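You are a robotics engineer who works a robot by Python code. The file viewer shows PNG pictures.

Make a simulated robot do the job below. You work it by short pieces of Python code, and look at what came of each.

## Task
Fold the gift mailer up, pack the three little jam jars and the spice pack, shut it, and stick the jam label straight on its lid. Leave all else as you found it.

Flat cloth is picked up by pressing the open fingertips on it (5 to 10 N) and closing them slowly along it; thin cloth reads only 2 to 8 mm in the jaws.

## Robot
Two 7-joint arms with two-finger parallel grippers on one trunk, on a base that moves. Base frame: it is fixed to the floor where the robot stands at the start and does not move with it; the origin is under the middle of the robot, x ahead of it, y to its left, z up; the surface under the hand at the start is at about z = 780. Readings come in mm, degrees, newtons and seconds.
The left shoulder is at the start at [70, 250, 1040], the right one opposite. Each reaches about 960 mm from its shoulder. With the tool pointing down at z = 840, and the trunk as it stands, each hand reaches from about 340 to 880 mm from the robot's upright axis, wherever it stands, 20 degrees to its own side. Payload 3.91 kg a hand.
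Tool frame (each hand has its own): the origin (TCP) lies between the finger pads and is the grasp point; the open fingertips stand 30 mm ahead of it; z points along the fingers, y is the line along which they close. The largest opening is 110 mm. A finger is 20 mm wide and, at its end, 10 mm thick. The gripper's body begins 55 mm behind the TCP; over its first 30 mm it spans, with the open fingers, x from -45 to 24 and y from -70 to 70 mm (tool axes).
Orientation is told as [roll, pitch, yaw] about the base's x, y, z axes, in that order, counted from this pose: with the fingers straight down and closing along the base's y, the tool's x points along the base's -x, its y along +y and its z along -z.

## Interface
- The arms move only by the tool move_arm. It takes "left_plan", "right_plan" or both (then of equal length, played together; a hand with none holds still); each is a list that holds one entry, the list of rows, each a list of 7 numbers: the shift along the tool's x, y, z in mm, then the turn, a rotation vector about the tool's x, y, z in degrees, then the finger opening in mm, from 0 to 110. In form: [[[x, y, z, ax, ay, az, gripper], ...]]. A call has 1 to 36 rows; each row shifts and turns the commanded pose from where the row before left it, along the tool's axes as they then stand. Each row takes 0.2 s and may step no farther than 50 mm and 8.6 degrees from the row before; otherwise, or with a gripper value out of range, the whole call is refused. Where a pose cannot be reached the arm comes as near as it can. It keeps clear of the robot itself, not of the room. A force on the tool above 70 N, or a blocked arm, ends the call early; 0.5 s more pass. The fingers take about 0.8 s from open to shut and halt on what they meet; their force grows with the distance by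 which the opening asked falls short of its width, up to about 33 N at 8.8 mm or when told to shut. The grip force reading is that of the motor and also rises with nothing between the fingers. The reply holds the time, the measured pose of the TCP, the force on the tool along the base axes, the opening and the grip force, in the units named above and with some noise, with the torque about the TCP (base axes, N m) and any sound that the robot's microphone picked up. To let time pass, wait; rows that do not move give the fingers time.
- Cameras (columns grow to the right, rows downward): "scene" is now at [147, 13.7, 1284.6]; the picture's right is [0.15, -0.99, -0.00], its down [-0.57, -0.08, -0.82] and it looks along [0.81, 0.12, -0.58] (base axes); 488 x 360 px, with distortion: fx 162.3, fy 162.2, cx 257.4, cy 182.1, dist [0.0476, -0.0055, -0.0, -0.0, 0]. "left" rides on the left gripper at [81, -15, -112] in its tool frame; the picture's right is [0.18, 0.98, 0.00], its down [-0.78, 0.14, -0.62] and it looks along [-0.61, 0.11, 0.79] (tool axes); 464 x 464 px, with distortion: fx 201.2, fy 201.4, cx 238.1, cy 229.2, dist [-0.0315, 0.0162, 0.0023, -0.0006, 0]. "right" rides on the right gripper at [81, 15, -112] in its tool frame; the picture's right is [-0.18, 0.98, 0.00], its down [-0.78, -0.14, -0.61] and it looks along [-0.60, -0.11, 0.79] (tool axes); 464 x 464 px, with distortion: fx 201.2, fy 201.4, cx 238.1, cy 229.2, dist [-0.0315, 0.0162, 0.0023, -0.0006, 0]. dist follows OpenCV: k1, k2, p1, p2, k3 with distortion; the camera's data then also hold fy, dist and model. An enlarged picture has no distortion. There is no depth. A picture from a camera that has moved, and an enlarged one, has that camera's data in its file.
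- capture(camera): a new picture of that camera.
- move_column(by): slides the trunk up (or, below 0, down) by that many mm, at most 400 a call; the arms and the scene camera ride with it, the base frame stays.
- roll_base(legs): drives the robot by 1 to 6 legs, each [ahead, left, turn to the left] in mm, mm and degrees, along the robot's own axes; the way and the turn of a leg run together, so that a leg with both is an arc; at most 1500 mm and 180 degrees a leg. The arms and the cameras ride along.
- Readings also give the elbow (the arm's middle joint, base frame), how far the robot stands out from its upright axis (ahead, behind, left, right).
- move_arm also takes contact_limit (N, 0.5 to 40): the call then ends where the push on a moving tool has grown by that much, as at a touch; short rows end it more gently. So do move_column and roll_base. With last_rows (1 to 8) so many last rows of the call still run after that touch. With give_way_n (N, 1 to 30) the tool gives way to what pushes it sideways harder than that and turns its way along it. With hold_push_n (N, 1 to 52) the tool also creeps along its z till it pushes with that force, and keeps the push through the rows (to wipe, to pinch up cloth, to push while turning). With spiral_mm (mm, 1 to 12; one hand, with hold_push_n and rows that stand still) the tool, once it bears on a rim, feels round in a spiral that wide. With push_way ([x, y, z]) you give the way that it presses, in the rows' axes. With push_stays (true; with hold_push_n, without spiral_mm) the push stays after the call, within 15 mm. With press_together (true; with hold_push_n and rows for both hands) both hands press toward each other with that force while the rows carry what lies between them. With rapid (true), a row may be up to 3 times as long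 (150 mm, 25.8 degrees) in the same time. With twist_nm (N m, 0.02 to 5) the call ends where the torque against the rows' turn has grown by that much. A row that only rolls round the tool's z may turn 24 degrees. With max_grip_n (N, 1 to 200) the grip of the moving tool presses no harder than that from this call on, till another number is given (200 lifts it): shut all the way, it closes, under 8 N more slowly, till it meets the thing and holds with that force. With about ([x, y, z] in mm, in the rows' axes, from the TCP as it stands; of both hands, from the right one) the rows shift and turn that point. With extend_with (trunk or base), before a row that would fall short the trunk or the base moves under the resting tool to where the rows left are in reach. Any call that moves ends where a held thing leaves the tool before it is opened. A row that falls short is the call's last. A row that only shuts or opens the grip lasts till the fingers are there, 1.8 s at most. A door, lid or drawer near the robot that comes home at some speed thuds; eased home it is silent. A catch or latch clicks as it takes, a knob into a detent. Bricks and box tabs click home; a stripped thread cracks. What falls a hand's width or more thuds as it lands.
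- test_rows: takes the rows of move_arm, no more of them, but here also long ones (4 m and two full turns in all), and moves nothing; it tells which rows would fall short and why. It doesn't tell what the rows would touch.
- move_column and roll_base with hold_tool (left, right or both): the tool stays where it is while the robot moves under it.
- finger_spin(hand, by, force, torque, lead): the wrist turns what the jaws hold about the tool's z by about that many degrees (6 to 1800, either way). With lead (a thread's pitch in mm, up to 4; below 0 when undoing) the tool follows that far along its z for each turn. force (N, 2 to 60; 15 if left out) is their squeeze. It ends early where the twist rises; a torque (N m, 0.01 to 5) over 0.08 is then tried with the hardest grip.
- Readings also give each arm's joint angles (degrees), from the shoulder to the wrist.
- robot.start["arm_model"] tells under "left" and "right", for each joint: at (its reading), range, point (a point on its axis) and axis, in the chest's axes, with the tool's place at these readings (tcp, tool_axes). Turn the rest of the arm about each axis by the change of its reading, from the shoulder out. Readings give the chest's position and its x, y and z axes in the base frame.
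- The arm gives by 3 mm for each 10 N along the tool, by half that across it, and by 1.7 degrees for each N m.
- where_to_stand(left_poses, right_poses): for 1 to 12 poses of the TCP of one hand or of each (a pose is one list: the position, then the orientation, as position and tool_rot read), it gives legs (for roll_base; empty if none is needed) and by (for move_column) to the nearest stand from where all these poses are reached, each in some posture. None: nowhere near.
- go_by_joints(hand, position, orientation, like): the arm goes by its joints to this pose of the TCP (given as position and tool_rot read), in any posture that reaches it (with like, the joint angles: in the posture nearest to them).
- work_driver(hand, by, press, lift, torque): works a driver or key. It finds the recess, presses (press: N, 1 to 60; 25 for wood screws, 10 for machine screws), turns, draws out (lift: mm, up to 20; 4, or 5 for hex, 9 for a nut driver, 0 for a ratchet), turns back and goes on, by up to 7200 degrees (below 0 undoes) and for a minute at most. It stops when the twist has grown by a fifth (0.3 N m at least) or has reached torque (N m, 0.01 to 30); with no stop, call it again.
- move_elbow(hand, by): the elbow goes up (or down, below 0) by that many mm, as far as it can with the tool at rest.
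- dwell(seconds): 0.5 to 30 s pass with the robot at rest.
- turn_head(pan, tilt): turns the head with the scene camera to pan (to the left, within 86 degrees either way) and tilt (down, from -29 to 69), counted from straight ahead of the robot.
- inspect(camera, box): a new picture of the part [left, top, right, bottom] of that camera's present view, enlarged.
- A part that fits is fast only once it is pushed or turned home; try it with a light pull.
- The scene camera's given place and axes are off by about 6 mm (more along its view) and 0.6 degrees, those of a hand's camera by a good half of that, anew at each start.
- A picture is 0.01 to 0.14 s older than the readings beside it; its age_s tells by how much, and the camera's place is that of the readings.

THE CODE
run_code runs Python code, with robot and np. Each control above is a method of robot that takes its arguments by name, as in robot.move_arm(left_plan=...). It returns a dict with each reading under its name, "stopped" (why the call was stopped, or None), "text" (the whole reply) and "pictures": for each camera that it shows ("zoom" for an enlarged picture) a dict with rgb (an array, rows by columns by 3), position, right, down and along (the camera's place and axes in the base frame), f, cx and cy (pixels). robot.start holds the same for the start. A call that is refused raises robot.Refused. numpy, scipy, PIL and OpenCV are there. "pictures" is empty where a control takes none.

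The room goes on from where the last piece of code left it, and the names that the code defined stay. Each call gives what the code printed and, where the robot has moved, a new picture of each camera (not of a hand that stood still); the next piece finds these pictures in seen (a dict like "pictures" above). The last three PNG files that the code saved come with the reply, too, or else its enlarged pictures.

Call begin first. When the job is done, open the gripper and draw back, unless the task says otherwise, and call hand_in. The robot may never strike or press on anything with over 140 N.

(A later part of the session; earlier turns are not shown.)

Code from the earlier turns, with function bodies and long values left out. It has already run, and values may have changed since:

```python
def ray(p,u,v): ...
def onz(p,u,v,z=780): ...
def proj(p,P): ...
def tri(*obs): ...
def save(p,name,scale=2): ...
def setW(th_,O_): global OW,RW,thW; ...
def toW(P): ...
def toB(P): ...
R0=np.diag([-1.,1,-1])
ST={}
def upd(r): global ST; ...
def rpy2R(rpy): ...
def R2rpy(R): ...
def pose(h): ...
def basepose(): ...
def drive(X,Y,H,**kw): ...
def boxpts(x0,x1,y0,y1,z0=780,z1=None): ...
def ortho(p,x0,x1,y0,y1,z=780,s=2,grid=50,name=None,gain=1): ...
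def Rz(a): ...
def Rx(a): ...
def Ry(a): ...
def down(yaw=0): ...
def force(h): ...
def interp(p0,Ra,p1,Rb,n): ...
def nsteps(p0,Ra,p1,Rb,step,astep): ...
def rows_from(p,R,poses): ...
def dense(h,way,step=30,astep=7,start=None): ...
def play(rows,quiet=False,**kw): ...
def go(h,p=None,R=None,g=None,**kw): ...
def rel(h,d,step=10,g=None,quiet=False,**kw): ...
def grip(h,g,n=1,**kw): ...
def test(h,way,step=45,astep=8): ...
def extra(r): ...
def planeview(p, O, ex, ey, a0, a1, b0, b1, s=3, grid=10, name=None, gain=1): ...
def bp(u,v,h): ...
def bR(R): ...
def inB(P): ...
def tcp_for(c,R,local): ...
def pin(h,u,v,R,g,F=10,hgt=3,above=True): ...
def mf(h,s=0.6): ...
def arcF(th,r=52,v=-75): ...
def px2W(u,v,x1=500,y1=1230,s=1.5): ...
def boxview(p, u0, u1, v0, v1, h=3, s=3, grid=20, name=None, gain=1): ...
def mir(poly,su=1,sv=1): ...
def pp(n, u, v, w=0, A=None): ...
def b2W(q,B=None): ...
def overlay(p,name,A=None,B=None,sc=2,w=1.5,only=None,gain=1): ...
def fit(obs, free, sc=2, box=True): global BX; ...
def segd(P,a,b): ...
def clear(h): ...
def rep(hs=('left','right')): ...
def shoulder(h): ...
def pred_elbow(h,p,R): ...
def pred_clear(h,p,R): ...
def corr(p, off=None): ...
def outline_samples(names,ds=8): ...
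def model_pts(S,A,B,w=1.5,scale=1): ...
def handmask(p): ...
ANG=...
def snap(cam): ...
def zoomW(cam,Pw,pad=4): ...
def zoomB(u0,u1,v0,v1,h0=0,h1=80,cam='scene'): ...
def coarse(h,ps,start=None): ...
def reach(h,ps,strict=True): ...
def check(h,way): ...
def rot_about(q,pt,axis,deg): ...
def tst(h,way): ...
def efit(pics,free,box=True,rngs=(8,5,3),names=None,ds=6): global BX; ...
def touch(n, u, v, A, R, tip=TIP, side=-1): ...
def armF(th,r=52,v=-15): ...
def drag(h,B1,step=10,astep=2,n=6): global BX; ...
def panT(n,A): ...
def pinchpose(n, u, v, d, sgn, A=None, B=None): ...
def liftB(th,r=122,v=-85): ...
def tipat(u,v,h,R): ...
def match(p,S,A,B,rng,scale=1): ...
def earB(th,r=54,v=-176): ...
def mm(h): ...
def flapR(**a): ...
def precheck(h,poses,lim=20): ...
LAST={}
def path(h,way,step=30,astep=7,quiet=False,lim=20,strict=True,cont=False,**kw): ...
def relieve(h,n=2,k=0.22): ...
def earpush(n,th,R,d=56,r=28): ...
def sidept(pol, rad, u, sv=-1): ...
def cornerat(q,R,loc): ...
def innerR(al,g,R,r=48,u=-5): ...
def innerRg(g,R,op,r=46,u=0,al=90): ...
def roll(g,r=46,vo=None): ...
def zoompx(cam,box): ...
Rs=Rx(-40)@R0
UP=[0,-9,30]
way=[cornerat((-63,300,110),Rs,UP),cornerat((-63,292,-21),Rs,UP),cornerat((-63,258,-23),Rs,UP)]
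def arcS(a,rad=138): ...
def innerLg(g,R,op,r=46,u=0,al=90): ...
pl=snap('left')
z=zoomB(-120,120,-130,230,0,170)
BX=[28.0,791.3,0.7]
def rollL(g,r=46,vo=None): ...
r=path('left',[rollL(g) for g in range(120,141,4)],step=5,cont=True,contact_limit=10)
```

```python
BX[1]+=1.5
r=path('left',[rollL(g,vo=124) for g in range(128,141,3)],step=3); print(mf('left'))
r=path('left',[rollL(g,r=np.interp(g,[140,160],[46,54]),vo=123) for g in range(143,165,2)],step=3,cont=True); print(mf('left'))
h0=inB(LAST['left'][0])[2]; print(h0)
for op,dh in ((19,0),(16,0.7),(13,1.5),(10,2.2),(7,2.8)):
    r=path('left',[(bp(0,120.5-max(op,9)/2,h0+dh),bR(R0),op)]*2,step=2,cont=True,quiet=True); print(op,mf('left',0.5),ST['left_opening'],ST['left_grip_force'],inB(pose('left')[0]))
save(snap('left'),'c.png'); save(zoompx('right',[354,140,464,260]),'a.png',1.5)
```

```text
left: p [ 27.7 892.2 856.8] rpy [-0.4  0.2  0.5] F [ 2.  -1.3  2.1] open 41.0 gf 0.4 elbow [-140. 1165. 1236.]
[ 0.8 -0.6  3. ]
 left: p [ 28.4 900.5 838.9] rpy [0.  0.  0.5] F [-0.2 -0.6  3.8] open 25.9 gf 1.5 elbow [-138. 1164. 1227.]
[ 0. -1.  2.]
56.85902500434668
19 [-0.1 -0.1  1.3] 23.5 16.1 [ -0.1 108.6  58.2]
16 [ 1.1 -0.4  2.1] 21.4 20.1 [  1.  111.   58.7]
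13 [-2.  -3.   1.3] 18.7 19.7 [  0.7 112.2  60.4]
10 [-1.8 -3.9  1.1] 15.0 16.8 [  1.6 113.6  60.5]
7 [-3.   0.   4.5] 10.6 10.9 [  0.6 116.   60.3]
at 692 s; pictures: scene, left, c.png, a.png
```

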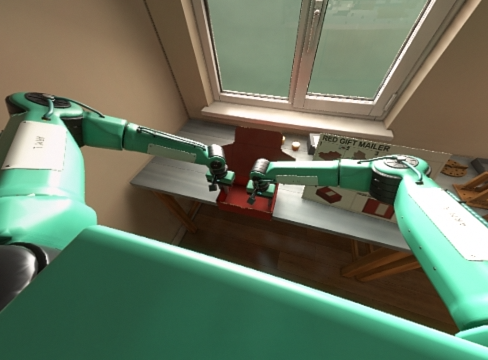

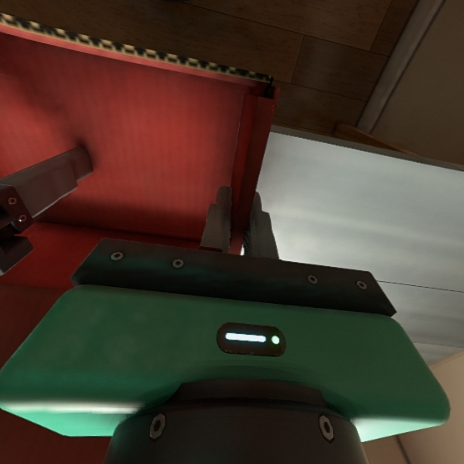

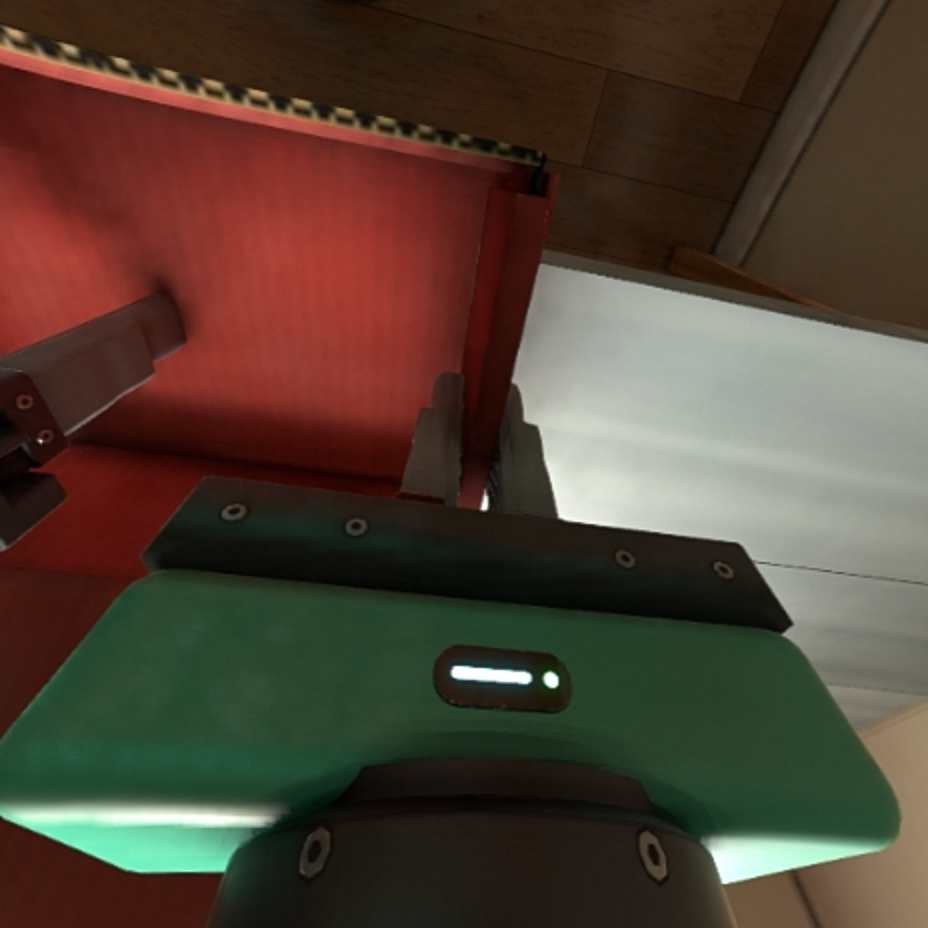

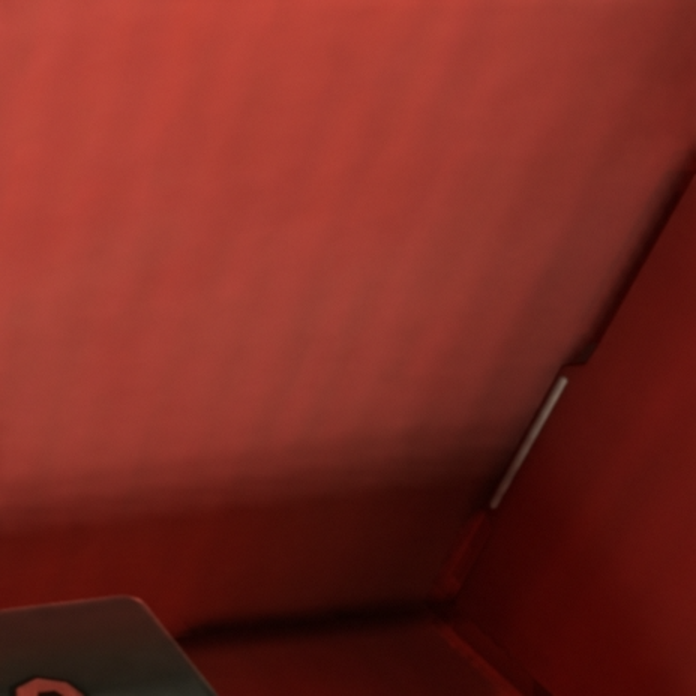

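```python
grip('left',0,n=3)
for i in range(10):
    r=rel('left',[0,0,-1.4],step=1.4,g=4 if i<4 else 6,quiet=True) if i!=4 else rel('left',[0,0,-1.4],step=1.4,g=7,quiet=True)
    heard='heard' in r['text']
    rr=upd(robot.dwell(seconds=0.5)); extra(rr); heard|='heard' in rr['text']
    print(i,force('left'),ST['left_opening'],ST['left_grip_force'],inB(pose('left')[0]))
    if heard: break
save(zoompx('right',[354,140,464,260]),'a.png',1.5)
```

```text
left: p [ 27.3 909.2 840.2] rpy [0.3 0.2 0.7] F [-2.9  3.7  5.3] open 8.7 gf 30.3 elbow [-142. 1171. 1228.]
0 [-3.   2.2  4.9] 9.1 16.8 [  0.7 116.5  60.2]
1 [-3.4  2.4  9.1] 9.1 17.4 [  0.7 116.5  60. ]
2 [-0.5  3.9 12.5] 8.9 17.5 [  0.9 114.8  60.4]
3 [-1.7  4.1 13.1] 9.0 17.8 [  0.9 114.7  60. ]
  >> heard: click, click
4 [-0.6  3.7  9. ] 9.6 7.6 [  2.  114.8  57.3]
at 699 s; pictures: scene, left, a.png
```

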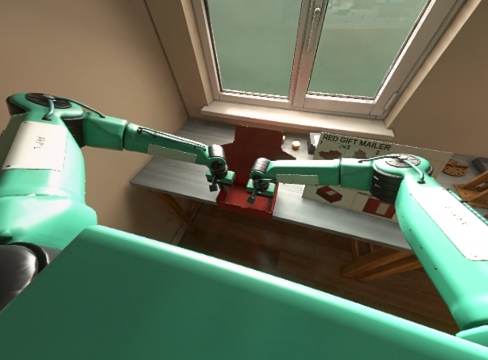

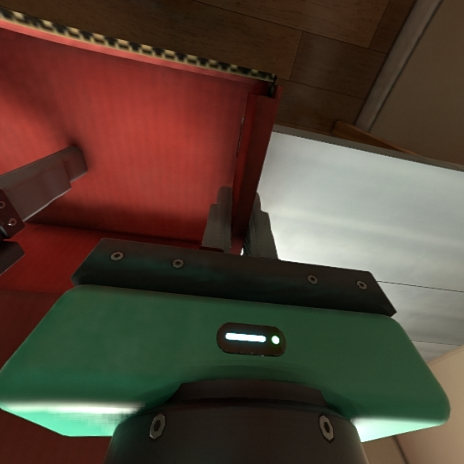

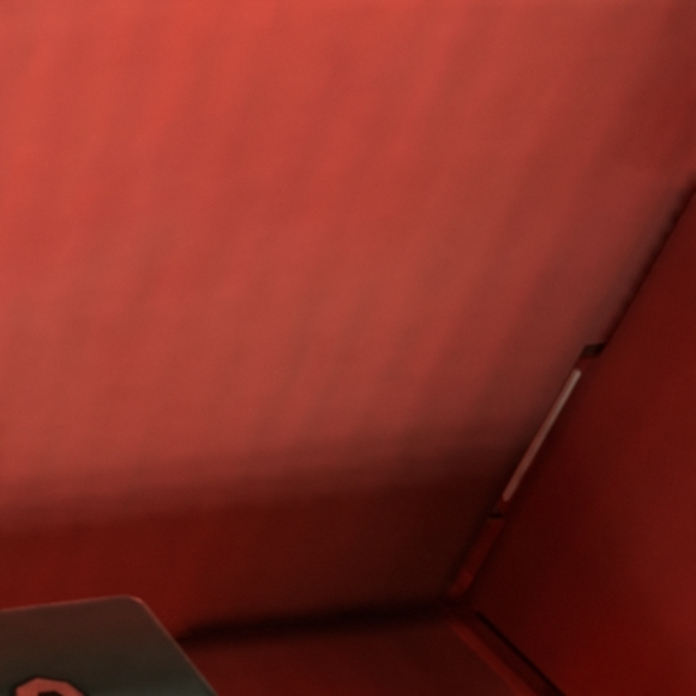

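```python
grip('left',30,n=3,quiet=True); rel('left',[0,0,90],step=15,quiet=True)
go('left',bp(0,230,260),bR(Rz(-40)@R0),34)
ANG.update(SL=90,PL=90,IL=90,EBL=90,EFL=90)
z=zoomB(-120,220,-200,200,0,300); pl=snap('left')
NOB=['SL','SR','L','T','DL','DR']
efit([z],['B','L','DR','DL'],names=NOB,rngs=(6,4,3)); overlay(z,'a.png',w=0)
def flapL(**a): return pinchpose('DL',260,160,(-0.8,-0.6),-1,dict(ANG,**a))
P,R=flapL(); print(P,R2rpy(R),R[:,0])
check('left',[(P-R[:,2]*70+[-40,20,0],R,34),(P-R[:,2]*70,R,34),(P,R)]+[flapL(DL=d) for d in range(10,100,12)])
```

```text
>> heard: click, click
 left: p [  25.9 1019.3 1035.5] rpy [  0.1  -0.2 -39.2] F [ 0.9  0.1 -0.6] open 34.2 gf 0.1 elbow [-270. 1240. 1273.]
efit n [46] res 0.17 BX [ 33.6 792.5   1.1] {'B': 90.2, 'L': -33.7, 'DR': 0.2, 'DL': -1.3}
[167.8 955.1 946.3] [-40.  -30.7 -67.3] [-0.3  0.8 -0.5]
left card 307 wall 102 reach 738 ok
at 704 s; pictures: scene, left, a.png
```

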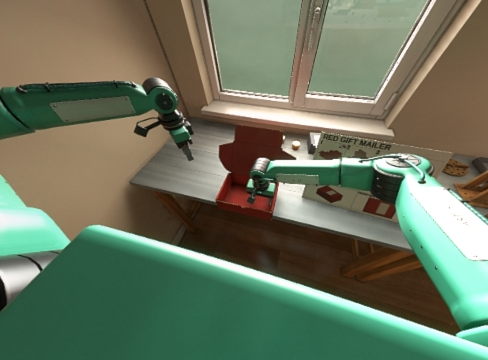

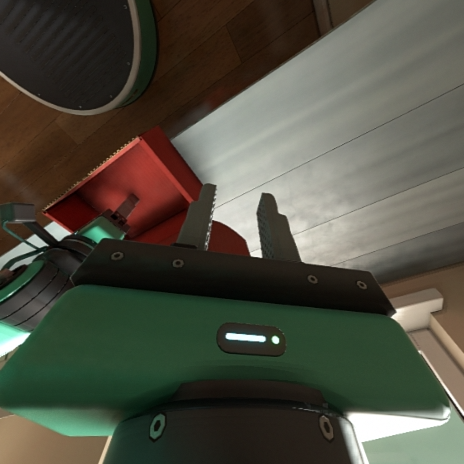

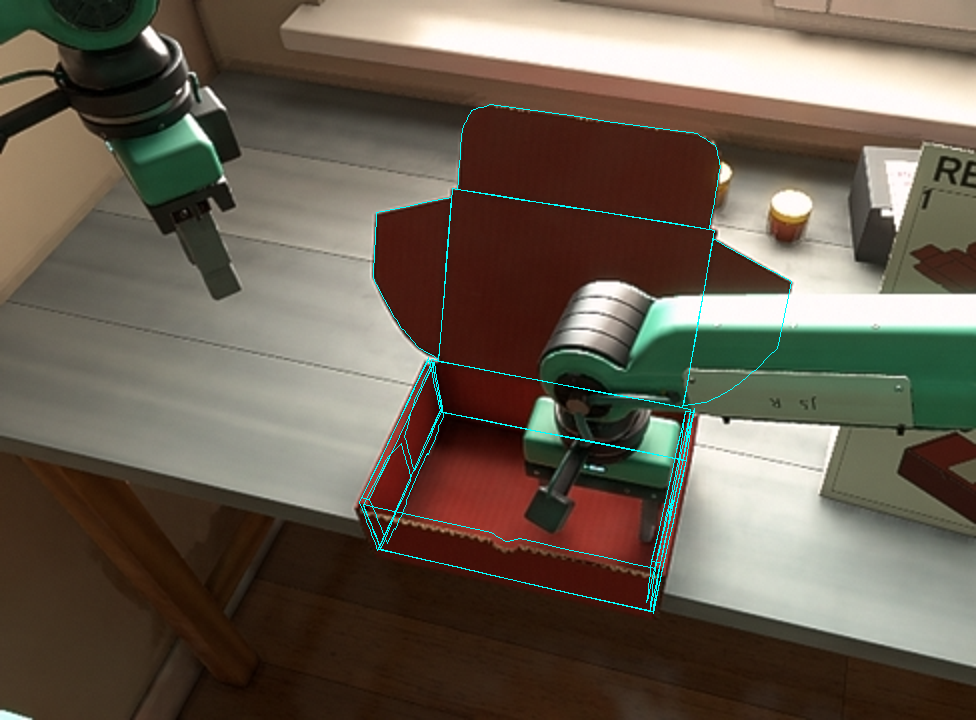

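```python
a=zoompx('right',[354,140,464,260]); save(np.clip(a['rgb']*2.0,0,255),'a.png',1.5)
a=zoompx('right',[120,120,220,220]); save(np.clip(a['rgb']*2.0,0,255),'b.png',1.5)
a=zoomB(-80,80,60,130,0,80); save(np.clip(a['rgb']*1.6,0,255),'c.png',2)
```

```text
at 704 s; pictures: a.png, b.png, c.png
```

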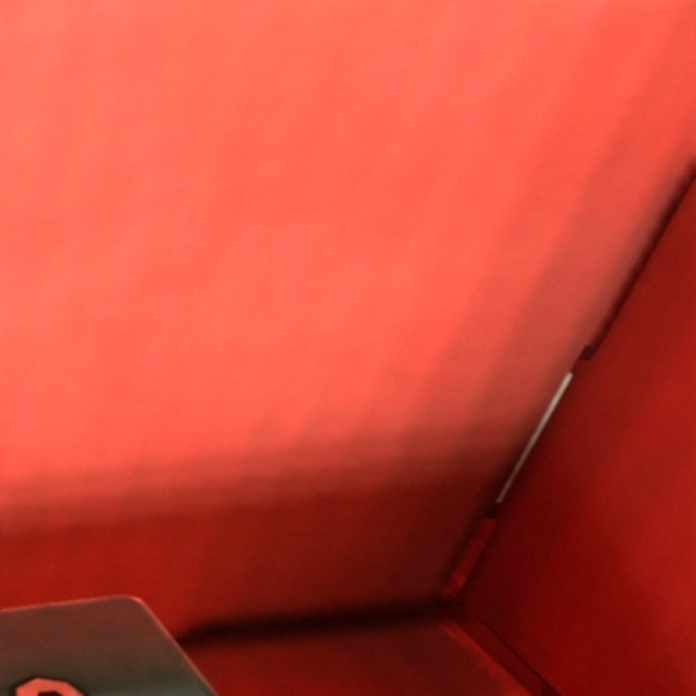

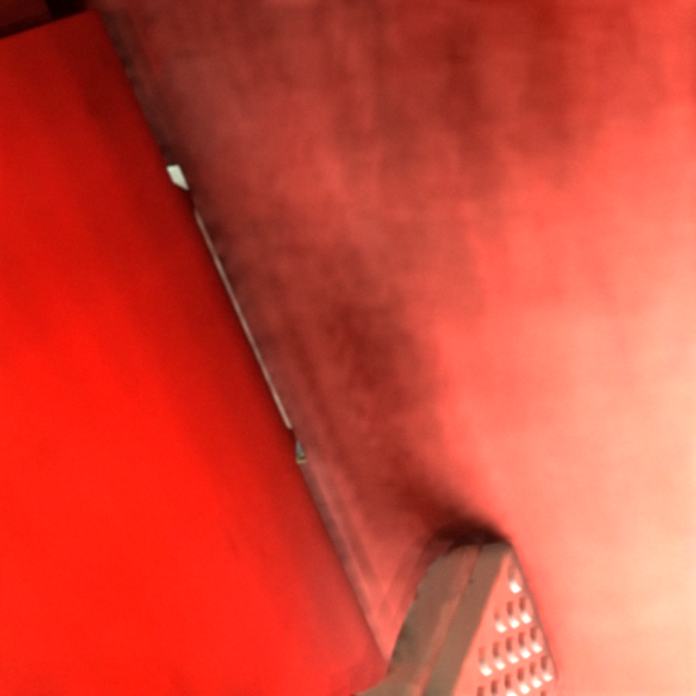

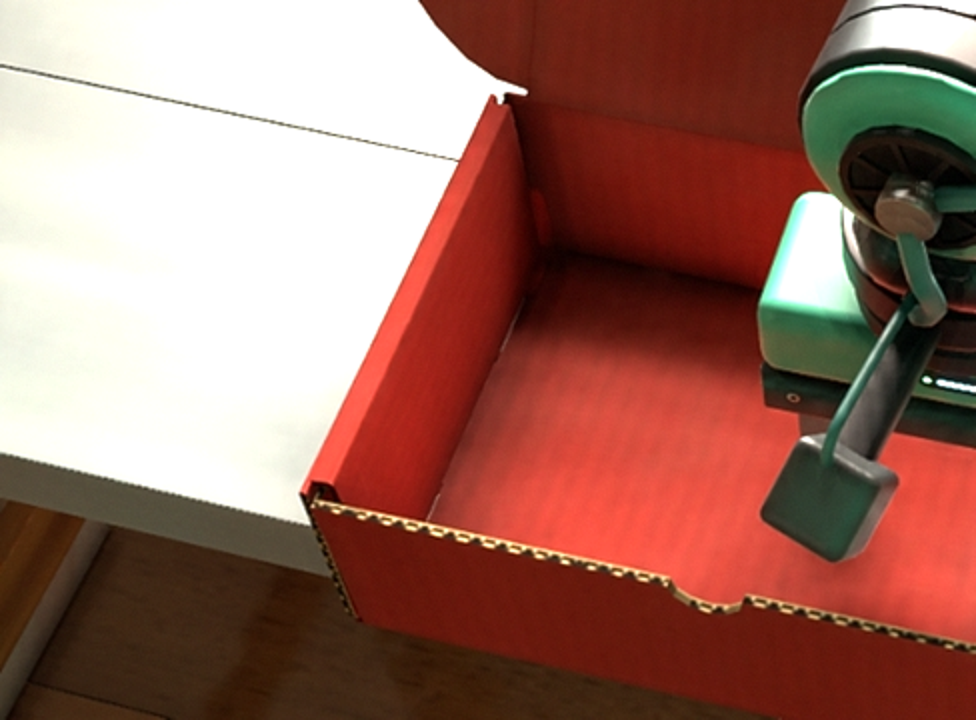

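```python
path('left',[(P-R[:,2]*70+[-40,20,0],R,34),(P-R[:,2]*70,R,34)],step=20)
r=go('left',P,R,step=8,contact_limit=3); assert not r['stopped']
overlay(snap('left'),'a.png',w=0,only=['DL','L','T'])
grip('left',0,quiet=True); grip('left',0,n=2)
path('left',[flapL(DL=d) for d in range(6,50,6)],step=8,astep=3,cont=True,quiet=True); print(mm('left'))
path('left',[flapL(DL=d) for d in list(range(54,91,6))+[93]],step=8,astep=3,cont=True,quiet=True); print(mm('left'))
z=zoomB(-120,220,-200,200,0,300); overlay(z,'b.png',w=0,A=dict(ANG,DL=93))
path('left',[flapL(DL=d) for d in (85,75,64)],step=8,astep=3,cont=True,quiet=True); print(mm('left'))
grip('left',40,n=3,quiet=True); p,R=pose('left'); path('left',[(p-R[:,2]*60,R),(bp(0,230,330),bR(R0))],step=15)
ANG['DL']=62
z=zoomB(-120,220,-200,200,0,300); efit([z],['L','DL'],names=NOB,rngs=(6,4,3),box=False); overlay(z,'c.png',w=0)
```

```text
left: p [199.4 999.7 993.6] rpy [-40.3 -30.5 -67.1] F [-0.1 -0.3 -0.3] open 34.2 gf 0.0 elbow [ -83. 1098. 1198.]
 left: p [167.3 955.5 947.7] rpy [-39.8 -30.5 -67.4] F [-0.4  0.3  1. ] open 34.2 gf 0.0 elbow [-101. 1123. 1190.]
 left: p [167.1 955.  947.9] rpy [-39.5 -30.5 -67.4] F [-0.4  0.1 -0.2] open 2.0 gf 32.4 elbow [-100. 1124. 1193.]
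(array([-1. ,  2.3, -0.5]), array([-14.,  78., -27.]))
(array([-0.1, -1.2,  3.9]), array([-230.,   75.,  -23.]))
(array([-0.6, -1.4,  1.4]), array([-87.,  80., -73.]))
 left: p [  27.8 1023.  1108.6] rpy [ 0.2 -0.4  1. ] F [ 0.1 -0.2  0.9] open 40.1 gf 0.0 elbow [-274. 1239. 1294.]
efit n [52] res 0.3 BX [ 33.6 792.5   1.1] {'L': -32.9, 'DL': 62.7}
at 730 s; pictures: scene, left, a.png, b.png, c.png
```

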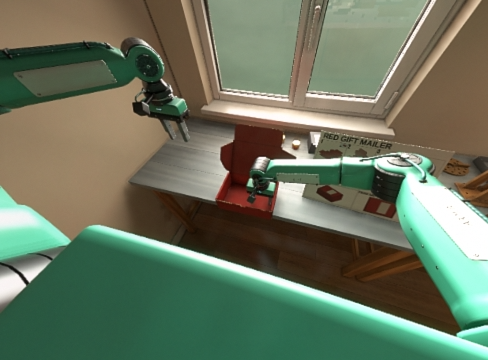

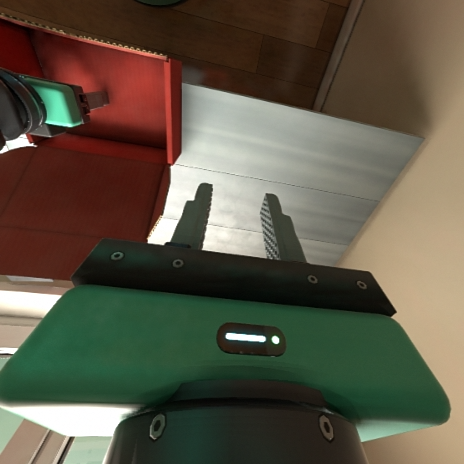

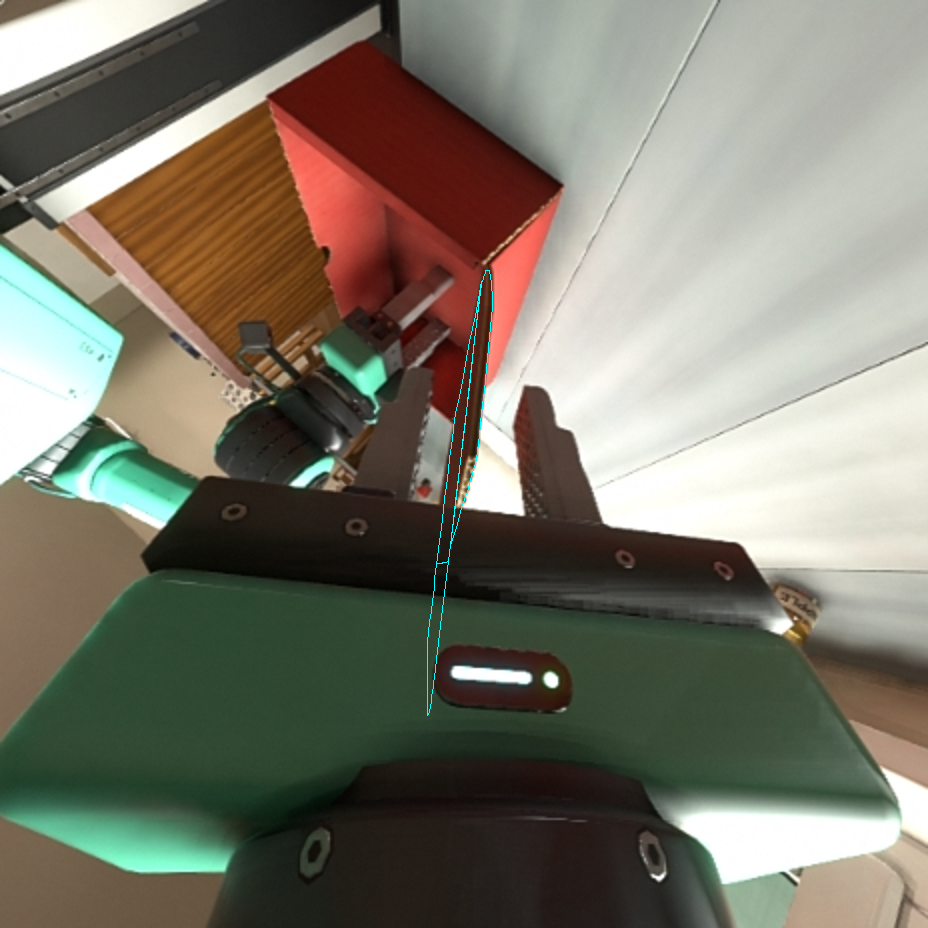

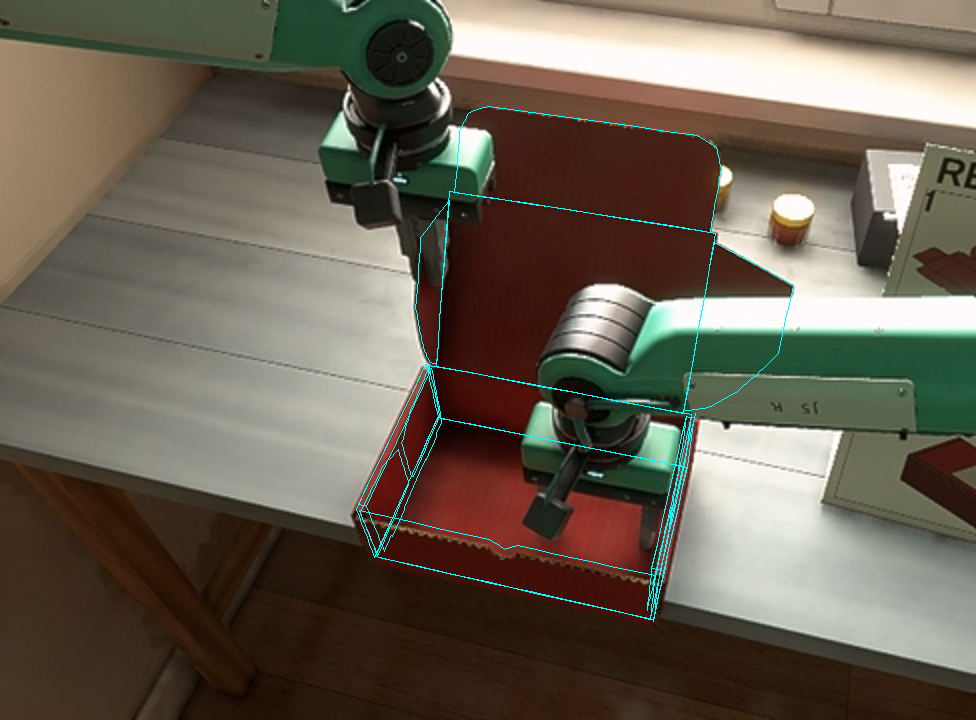

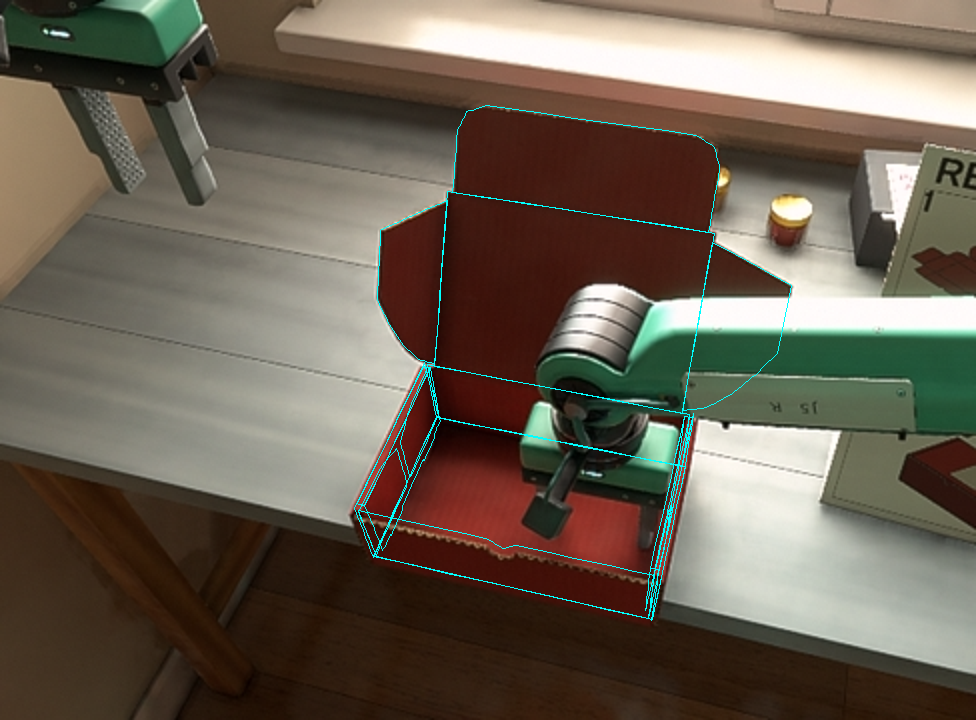

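```python
BX=[28.3,792.3,1.0]; ANG.update(B=86,L=-28.5)
path('left',[(bp(-25,116,200),bR(R0),36),(bp(-25,116,120),bR(R0))],quiet=True)
r=go('left',bp(-25,116,56),bR(R0),step=10,contact_limit=4); assert not r['stopped']
grip('left',0); 
rel('right',[0,0,30],step=10,quiet=True); path('right',[(bp(-10,-56,170),bR(R0)),([-20,620,1060],down(0),34)],quiet=True)
drag('left',[72,935,0],step=12)
r=drive(-455,690,0,hold_tool='left'); extra(r); rep()
z=zoomB(-120,220,-200,200,0,300); efit([z],['L','DL','DR'],names=NOB,rngs=(8,6,4,3)); overlay(z,'c.png',w=0)
```

```text
left: p [  0.1 906.8 836.3] rpy [-0.3  0.1  0.8] F [-0.7 -0.  -0.2] open 36.2 gf 0.0 elbow [-160. 1183. 1221.]
 left: p [  0.3 908.5 835.9] rpy [-0.1  0.   1. ] F [-0.3  3.4  0.5] open 8.8 gf 33.2 elbow [-160. 1183. 1221.]
 left: p [  44.8 1049.4  836.2] rpy [-0.3  0.3  0.4] F [-0.2 -0.7  3.8] open 8.7 gf 33.0 elbow [-222. 1223. 1219.]
drive None [-460.8  691.1   -0.3] [564.0, 290.0, 673.0, 427.0]
 left: p [  46.5 1051.5  837. ] rpy [-0.1  0.3  0. ] F [0.8 1.  4.4] open 8.7 gf 32.7 elbow [-176. 1281. 1215.]
 right: p [  -1.9  700.  1061.1] rpy [ 0.   0.2 -0.3] F [ 0.4 -0.2  0.5] open 34.1 gf 0.1 elbow [  -8.  326. 1268.]
  !!! clearance card/wall left (456, 61)
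efit n [63] res 0.25 BX [ 71.1 933.4   0.2] {'L': -29.3, 'DL': 61.4, 'DR': 6.0}
at 745 s; pictures: scene, right, left, c.png
```

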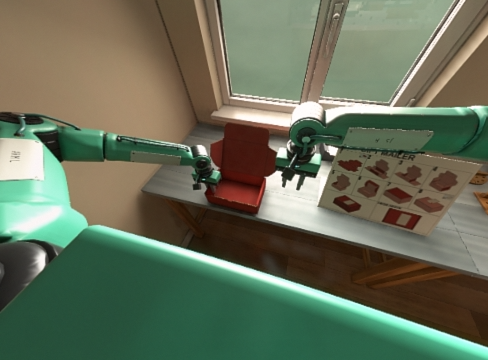

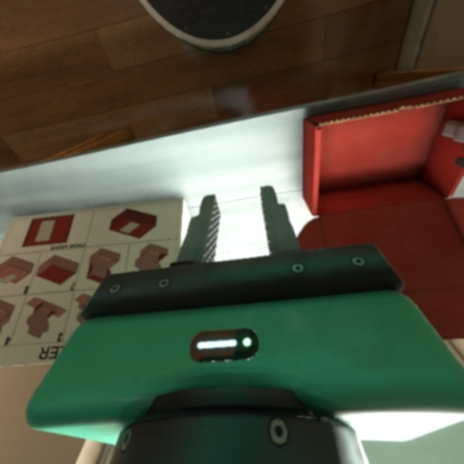

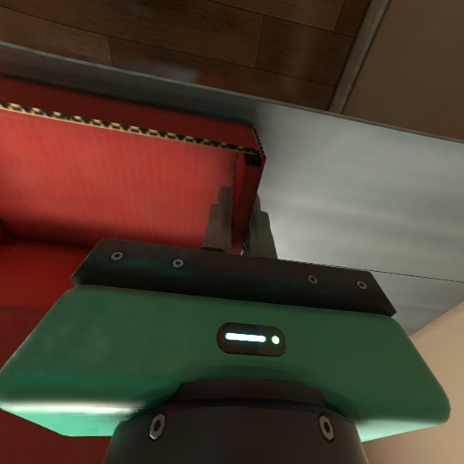

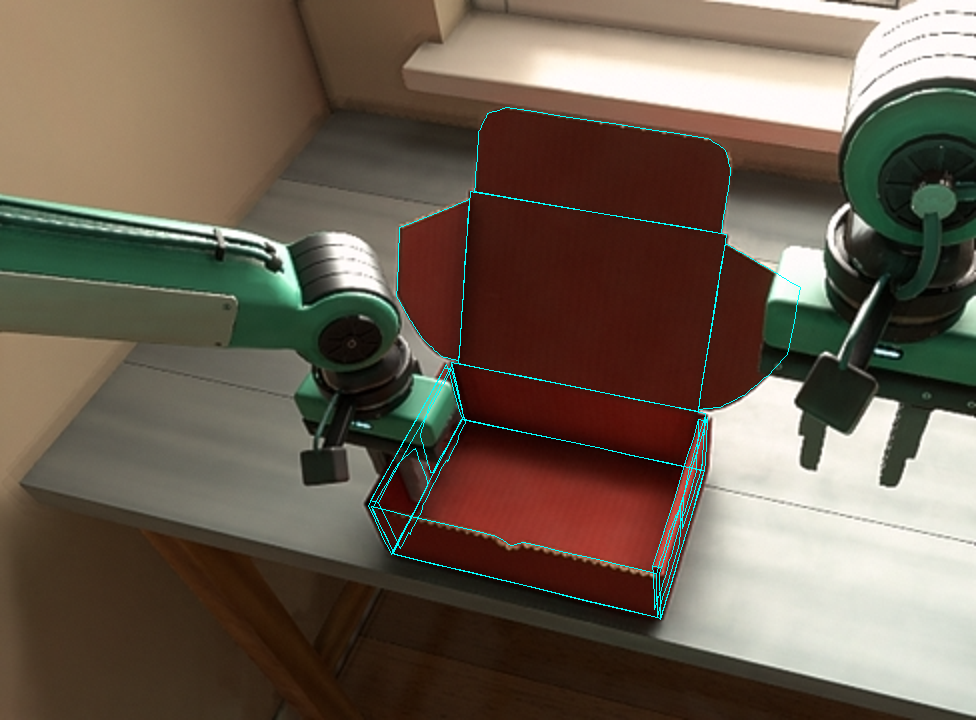

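```python
P,R=flapR(); print(P,R2rpy(R))
way=[([110,740,1110],down(-70),34),(P-R[:,2]*55+[-25,0,25],R,34),(P-R[:,2]*55,R,34)]
check('right',way+[(P,R)]+[flapR(DR=d) for d in range(10,100,12)])
path('right',way,step=20)
r=go('right',P,R,step=8,contact_limit=3); assert not r['stopped']
overlay(snap('right'),'a.png',w=0,only=['DR','L','T'])
grip('right',0,quiet=True); grip('right',0,n=2)
path('right',[flapR(DR=d) for d in range(12,50,6)],step=8,astep=3,cont=True,quiet=True); print(mm('right'))
path('right',[flapR(DR=d) for d in list(range(54,91,6))+[93]],step=8,astep=3,cont=True,quiet=True); print(mm('right'))
path('right',[flapR(DR=d) for d in (85,75,64)],step=8,astep=3,cont=True,quiet=True); print(mm('right'))
grip('right',40,n=3,quiet=True); p,R=pose('right'); path('right',[(p-R[:,2]*60,R),(bp(40,-200,360),down(-110))],step=15)
ANG['DR']=62
z=zoomB(-120,220,-200,200,0,300); efit([z],['L','DL','DR'],names=NOB,rngs=(6,4,3)); overlay(z,'c.png',w=0)
```

```text
[208.4 774.  949.9] [ -37.8   27.1 -116.5]
right card 31 wall 524 reach 730 ok
 right: p [226.4 739.7 984.8] rpy [ -37.9   26.9 -116.6] F [-0.6  0.2 -0.2] open 34.1 gf 0.1 elbow [  -0.  406. 1148.]
  !!! clearance card/wall right (29, 733)
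 right: p [211.  775.5 951.7] rpy [ -37.5   27.2 -116.4] F [ 0.1 -0.  -0.2] open 34.1 gf 0.0 elbow [   0.  427. 1133.]
  !!! clearance card/wall right (29, 698)
 right: p [211.  775.2 953.2] rpy [ -38.    27.1 -116.5] F [-1.1  0.5  2.1] open 2.3 gf 32.9 elbow [  -2.  427. 1135.]
  !!! clearance card/wall right (29, 698)
(array([ 0.7, -1. ,  0.2]), array([ 70., -64., -13.]))
(array([ 1. , -2.6,  1.4]), array([-19., -90., -33.]))
(array([ 0.7, -1.5,  2.8]), array([-31.,   2., -13.]))
 right: p [ 109.7  733.1 1142.2] rpy [   0.2   -0.1 -110.1] F [1.1 0.4 0.3] open 40.1 gf 0.0 elbow [ -11.  378. 1352.]
efit n [75] res 0.2 BX [ 70.1 935.2  -0.7] {'L': -28.4, 'DL': 62.7, 'DR': 61.5}
at 772 s; pictures: scene, right, a.png, c.png
```

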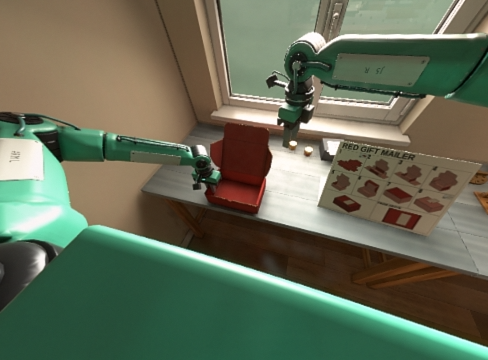

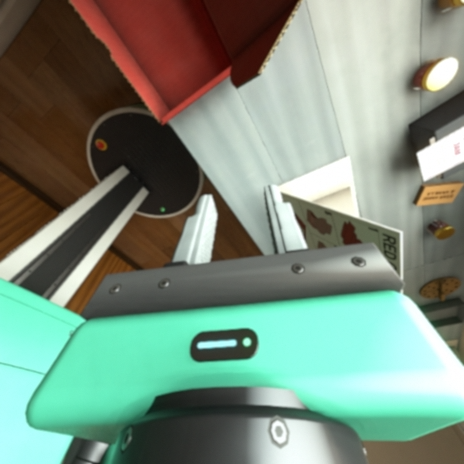

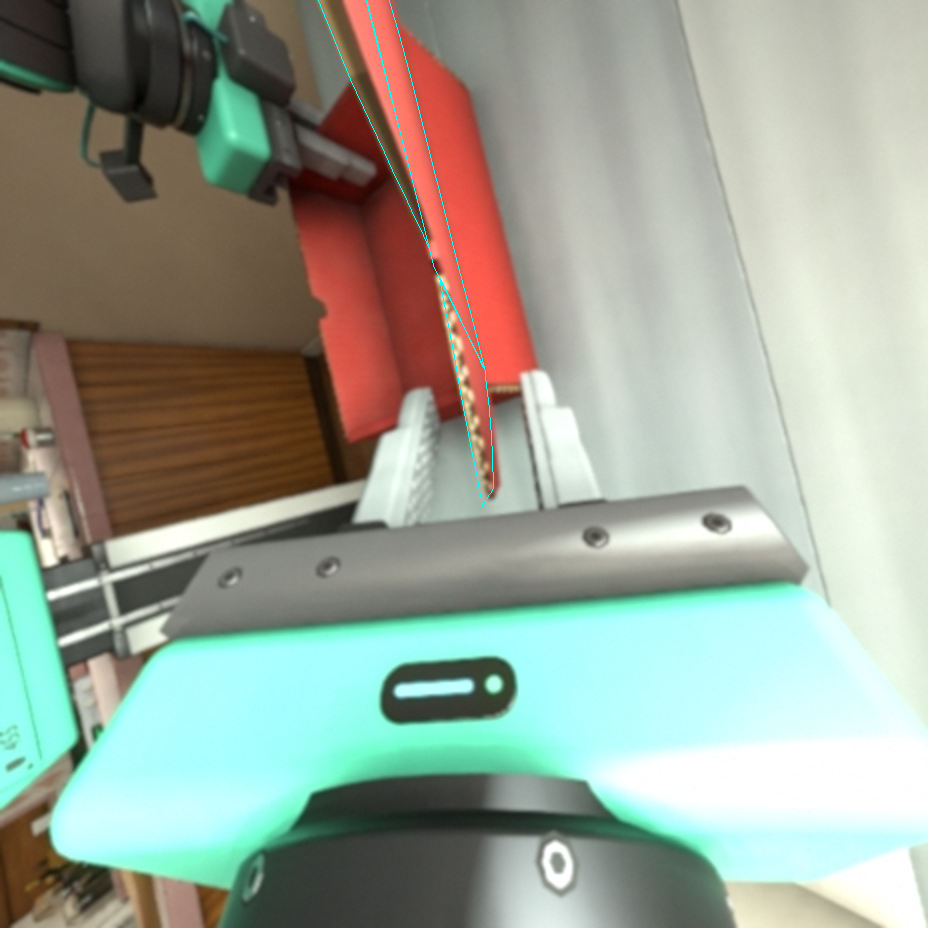

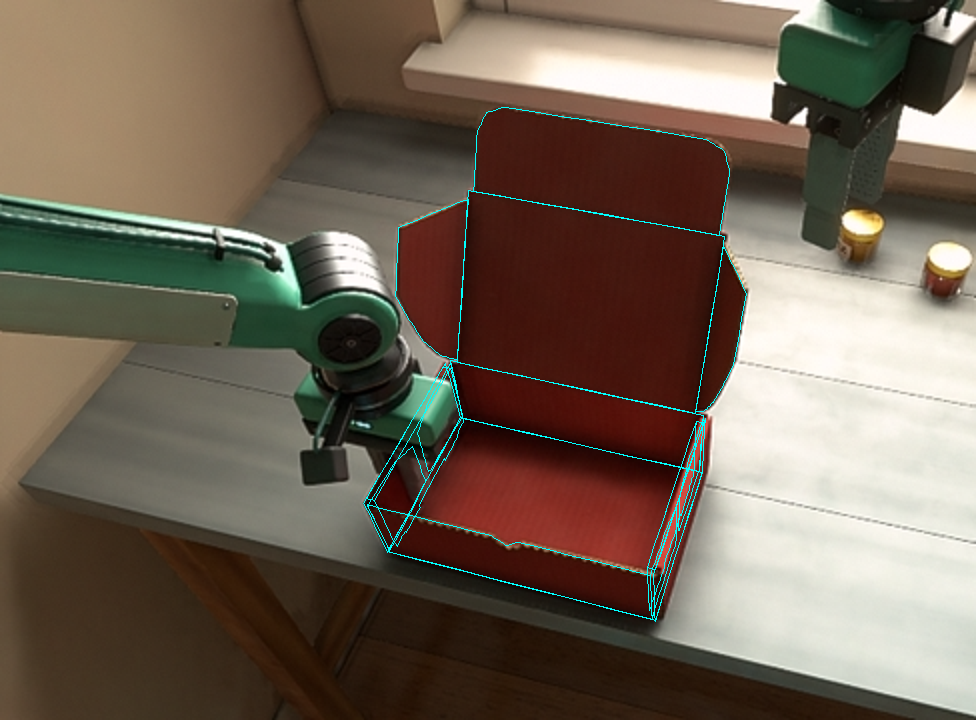

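```python
r=drive(-405,670,0,hold_tool='left'); extra(r); rep()
z=zoomB(-120,220,-200,200,0,300); efit([z],['L','DL','DR'],names=NOB,rngs=(6,4,3))
def tuckR(**a): return pinchpose('T',301+52,-70,(-0.707,0.707),-1,dict(ANG,**a))
P,R=tuckR(); print(P,R2rpy(R),R[:,0])
way=[(P-R[:,2]*65+[-30,0,20],R,34),(P-R[:,2]*65,R,34)]
check('right',way+[(P,R)]+[tuckR(T=d) for d in range(10,100,12)])
```

```text
drive None [-402.2  677.1   -0.1] [633.0, 290.0, 698.0, 381.0]
 left: p [  46.7 1050.4  836.7] rpy [-0.1  0.3  0. ] F [ 0.5 -0.3  1.4] open 8.7 gf 32.8 elbow [-166. 1287. 1215.]
 right: p [ 167.1  713.3 1141.5] rpy [   0.2   -0.1 -110.2] F [0.4 0.4 0.1] open 40.1 gf 0.1 elbow [  47.  361. 1354.]
  !!! clearance card/wall left (455, 55)
efit n [87] res 0.24 BX [ 69.3 936.3  -0.9] {'L': -28.9, 'DL': 63.3, 'DR': 61.4}
[ 259.5  863.2 1025.4] [ -42.5   36.4 -119.4] [0.4 0.7 0.6]
right card 79 wall 628 reach 735 ok
at 773 s; pictures: scene, right, 984_zoom.png
```

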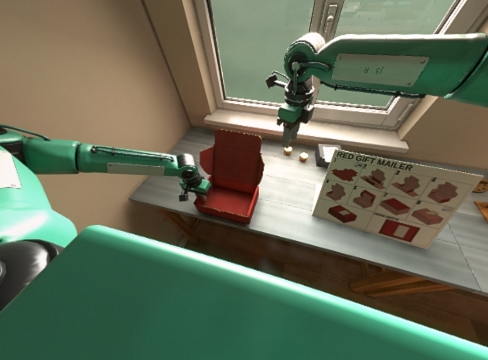

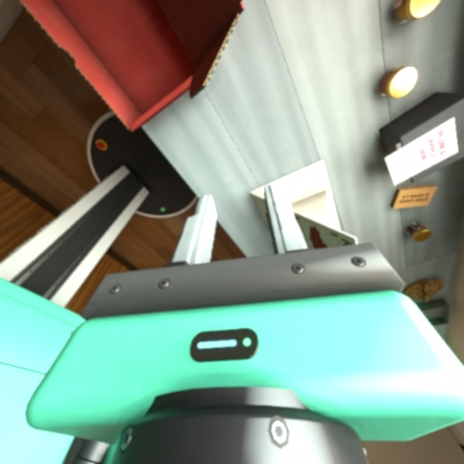

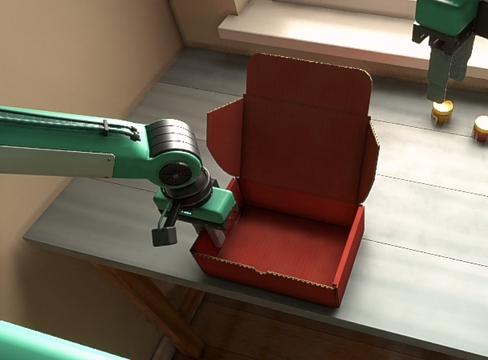

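```python
way=[(P-R[:,2]*78+[-30,0,20],R,34),(P-R[:,2]*78,R,34)]
path('right',way,step=20)
r=go('right',P,R,step=8,contact_limit=3); assert not r['stopped']
overlay(snap('right'),'a.png',w=0,only=['DR','L','T'])
grip('right',0,quiet=True); grip('right',0,n=2)
path('right',[tuckR(T=d) for d in range(6,50,6)],step=8,astep=3,cont=True,quiet=True); print(mm('right'),force('left'))
path('right',[tuckR(T=d) for d in list(range(54,91,6))+[95]],step=8,astep=3,cont=True,quiet=True); print(mm('right'),force('left'))
z=zoomB(-120,220,-200,200,0,300); overlay(z,'b.png',w=0,A=dict(ANG,T=95))
path('right',[tuckR(T=d) for d in (85,75,65)],step=8,astep=3,cont=True,quiet=True); print(mm('right'))
grip('right',36,n=3,quiet=True); p,R=pose('right'); path('right',[(p-R[:,2]*70,R),(bp(0,-230,360),down(-60))],step=15)
ANG['T']=63
z=zoomB(-120,220,-200,200,0,300); efit([z],['L','DL','DR','T'],names=NOB,rngs=(6,4,3)); overlay(z,'c.png',w=0)
```

```text
right: p [ 284.9  807.2 1072.1] rpy [ -42.6   36.5 -119.2] F [ 0.2 -0.1  0.1] open 34.0 gf 0.1 elbow [  64.  438. 1184.]
 right: p [ 261.6  863.1 1026.2] rpy [ -42.5   36.4 -119.8] F [-0.1  0.7 -0.5] open 34.0 gf 0.1 elbow [  57.  472. 1154.]
  !!! clearance card/wall right (69, 633)
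 right: p [ 261.5  862.6 1026.2] rpy [ -42.6   36.5 -119.6] F [ 1.2 -0.3  0. ] open 2.3 gf 33.0 elbow [  57.  473. 1156.]
  !!! clearance card/wall right (69, 633)
(array([-0.7, -1.2,  2.1]), array([277., 246., 417.])) [ 0.8  1.  -0.1]
(array([-0.3, -2.5,  1.8]), array([ 17.,  72., 603.])) [1.6 2.1 0.7]
(array([-0.4, -0.5, -0.6]), array([-19.,  52., 283.]))
 right: p [  62.5  706.4 1139.3] rpy [ -0.1   0.1 -60.5] F [ 0.6  0.2 -0.8] open 36.5 gf 0.0 elbow [-136.  502. 1574.]
efit n [98] res 0.19 BX [ 70.7 934.   -0.6] {'L': -29.0, 'DL': 62.0, 'DR': 62.8, 'T': 64.0}
at 804 s; pictures: scene, right, a.png, b.png, c.png
```

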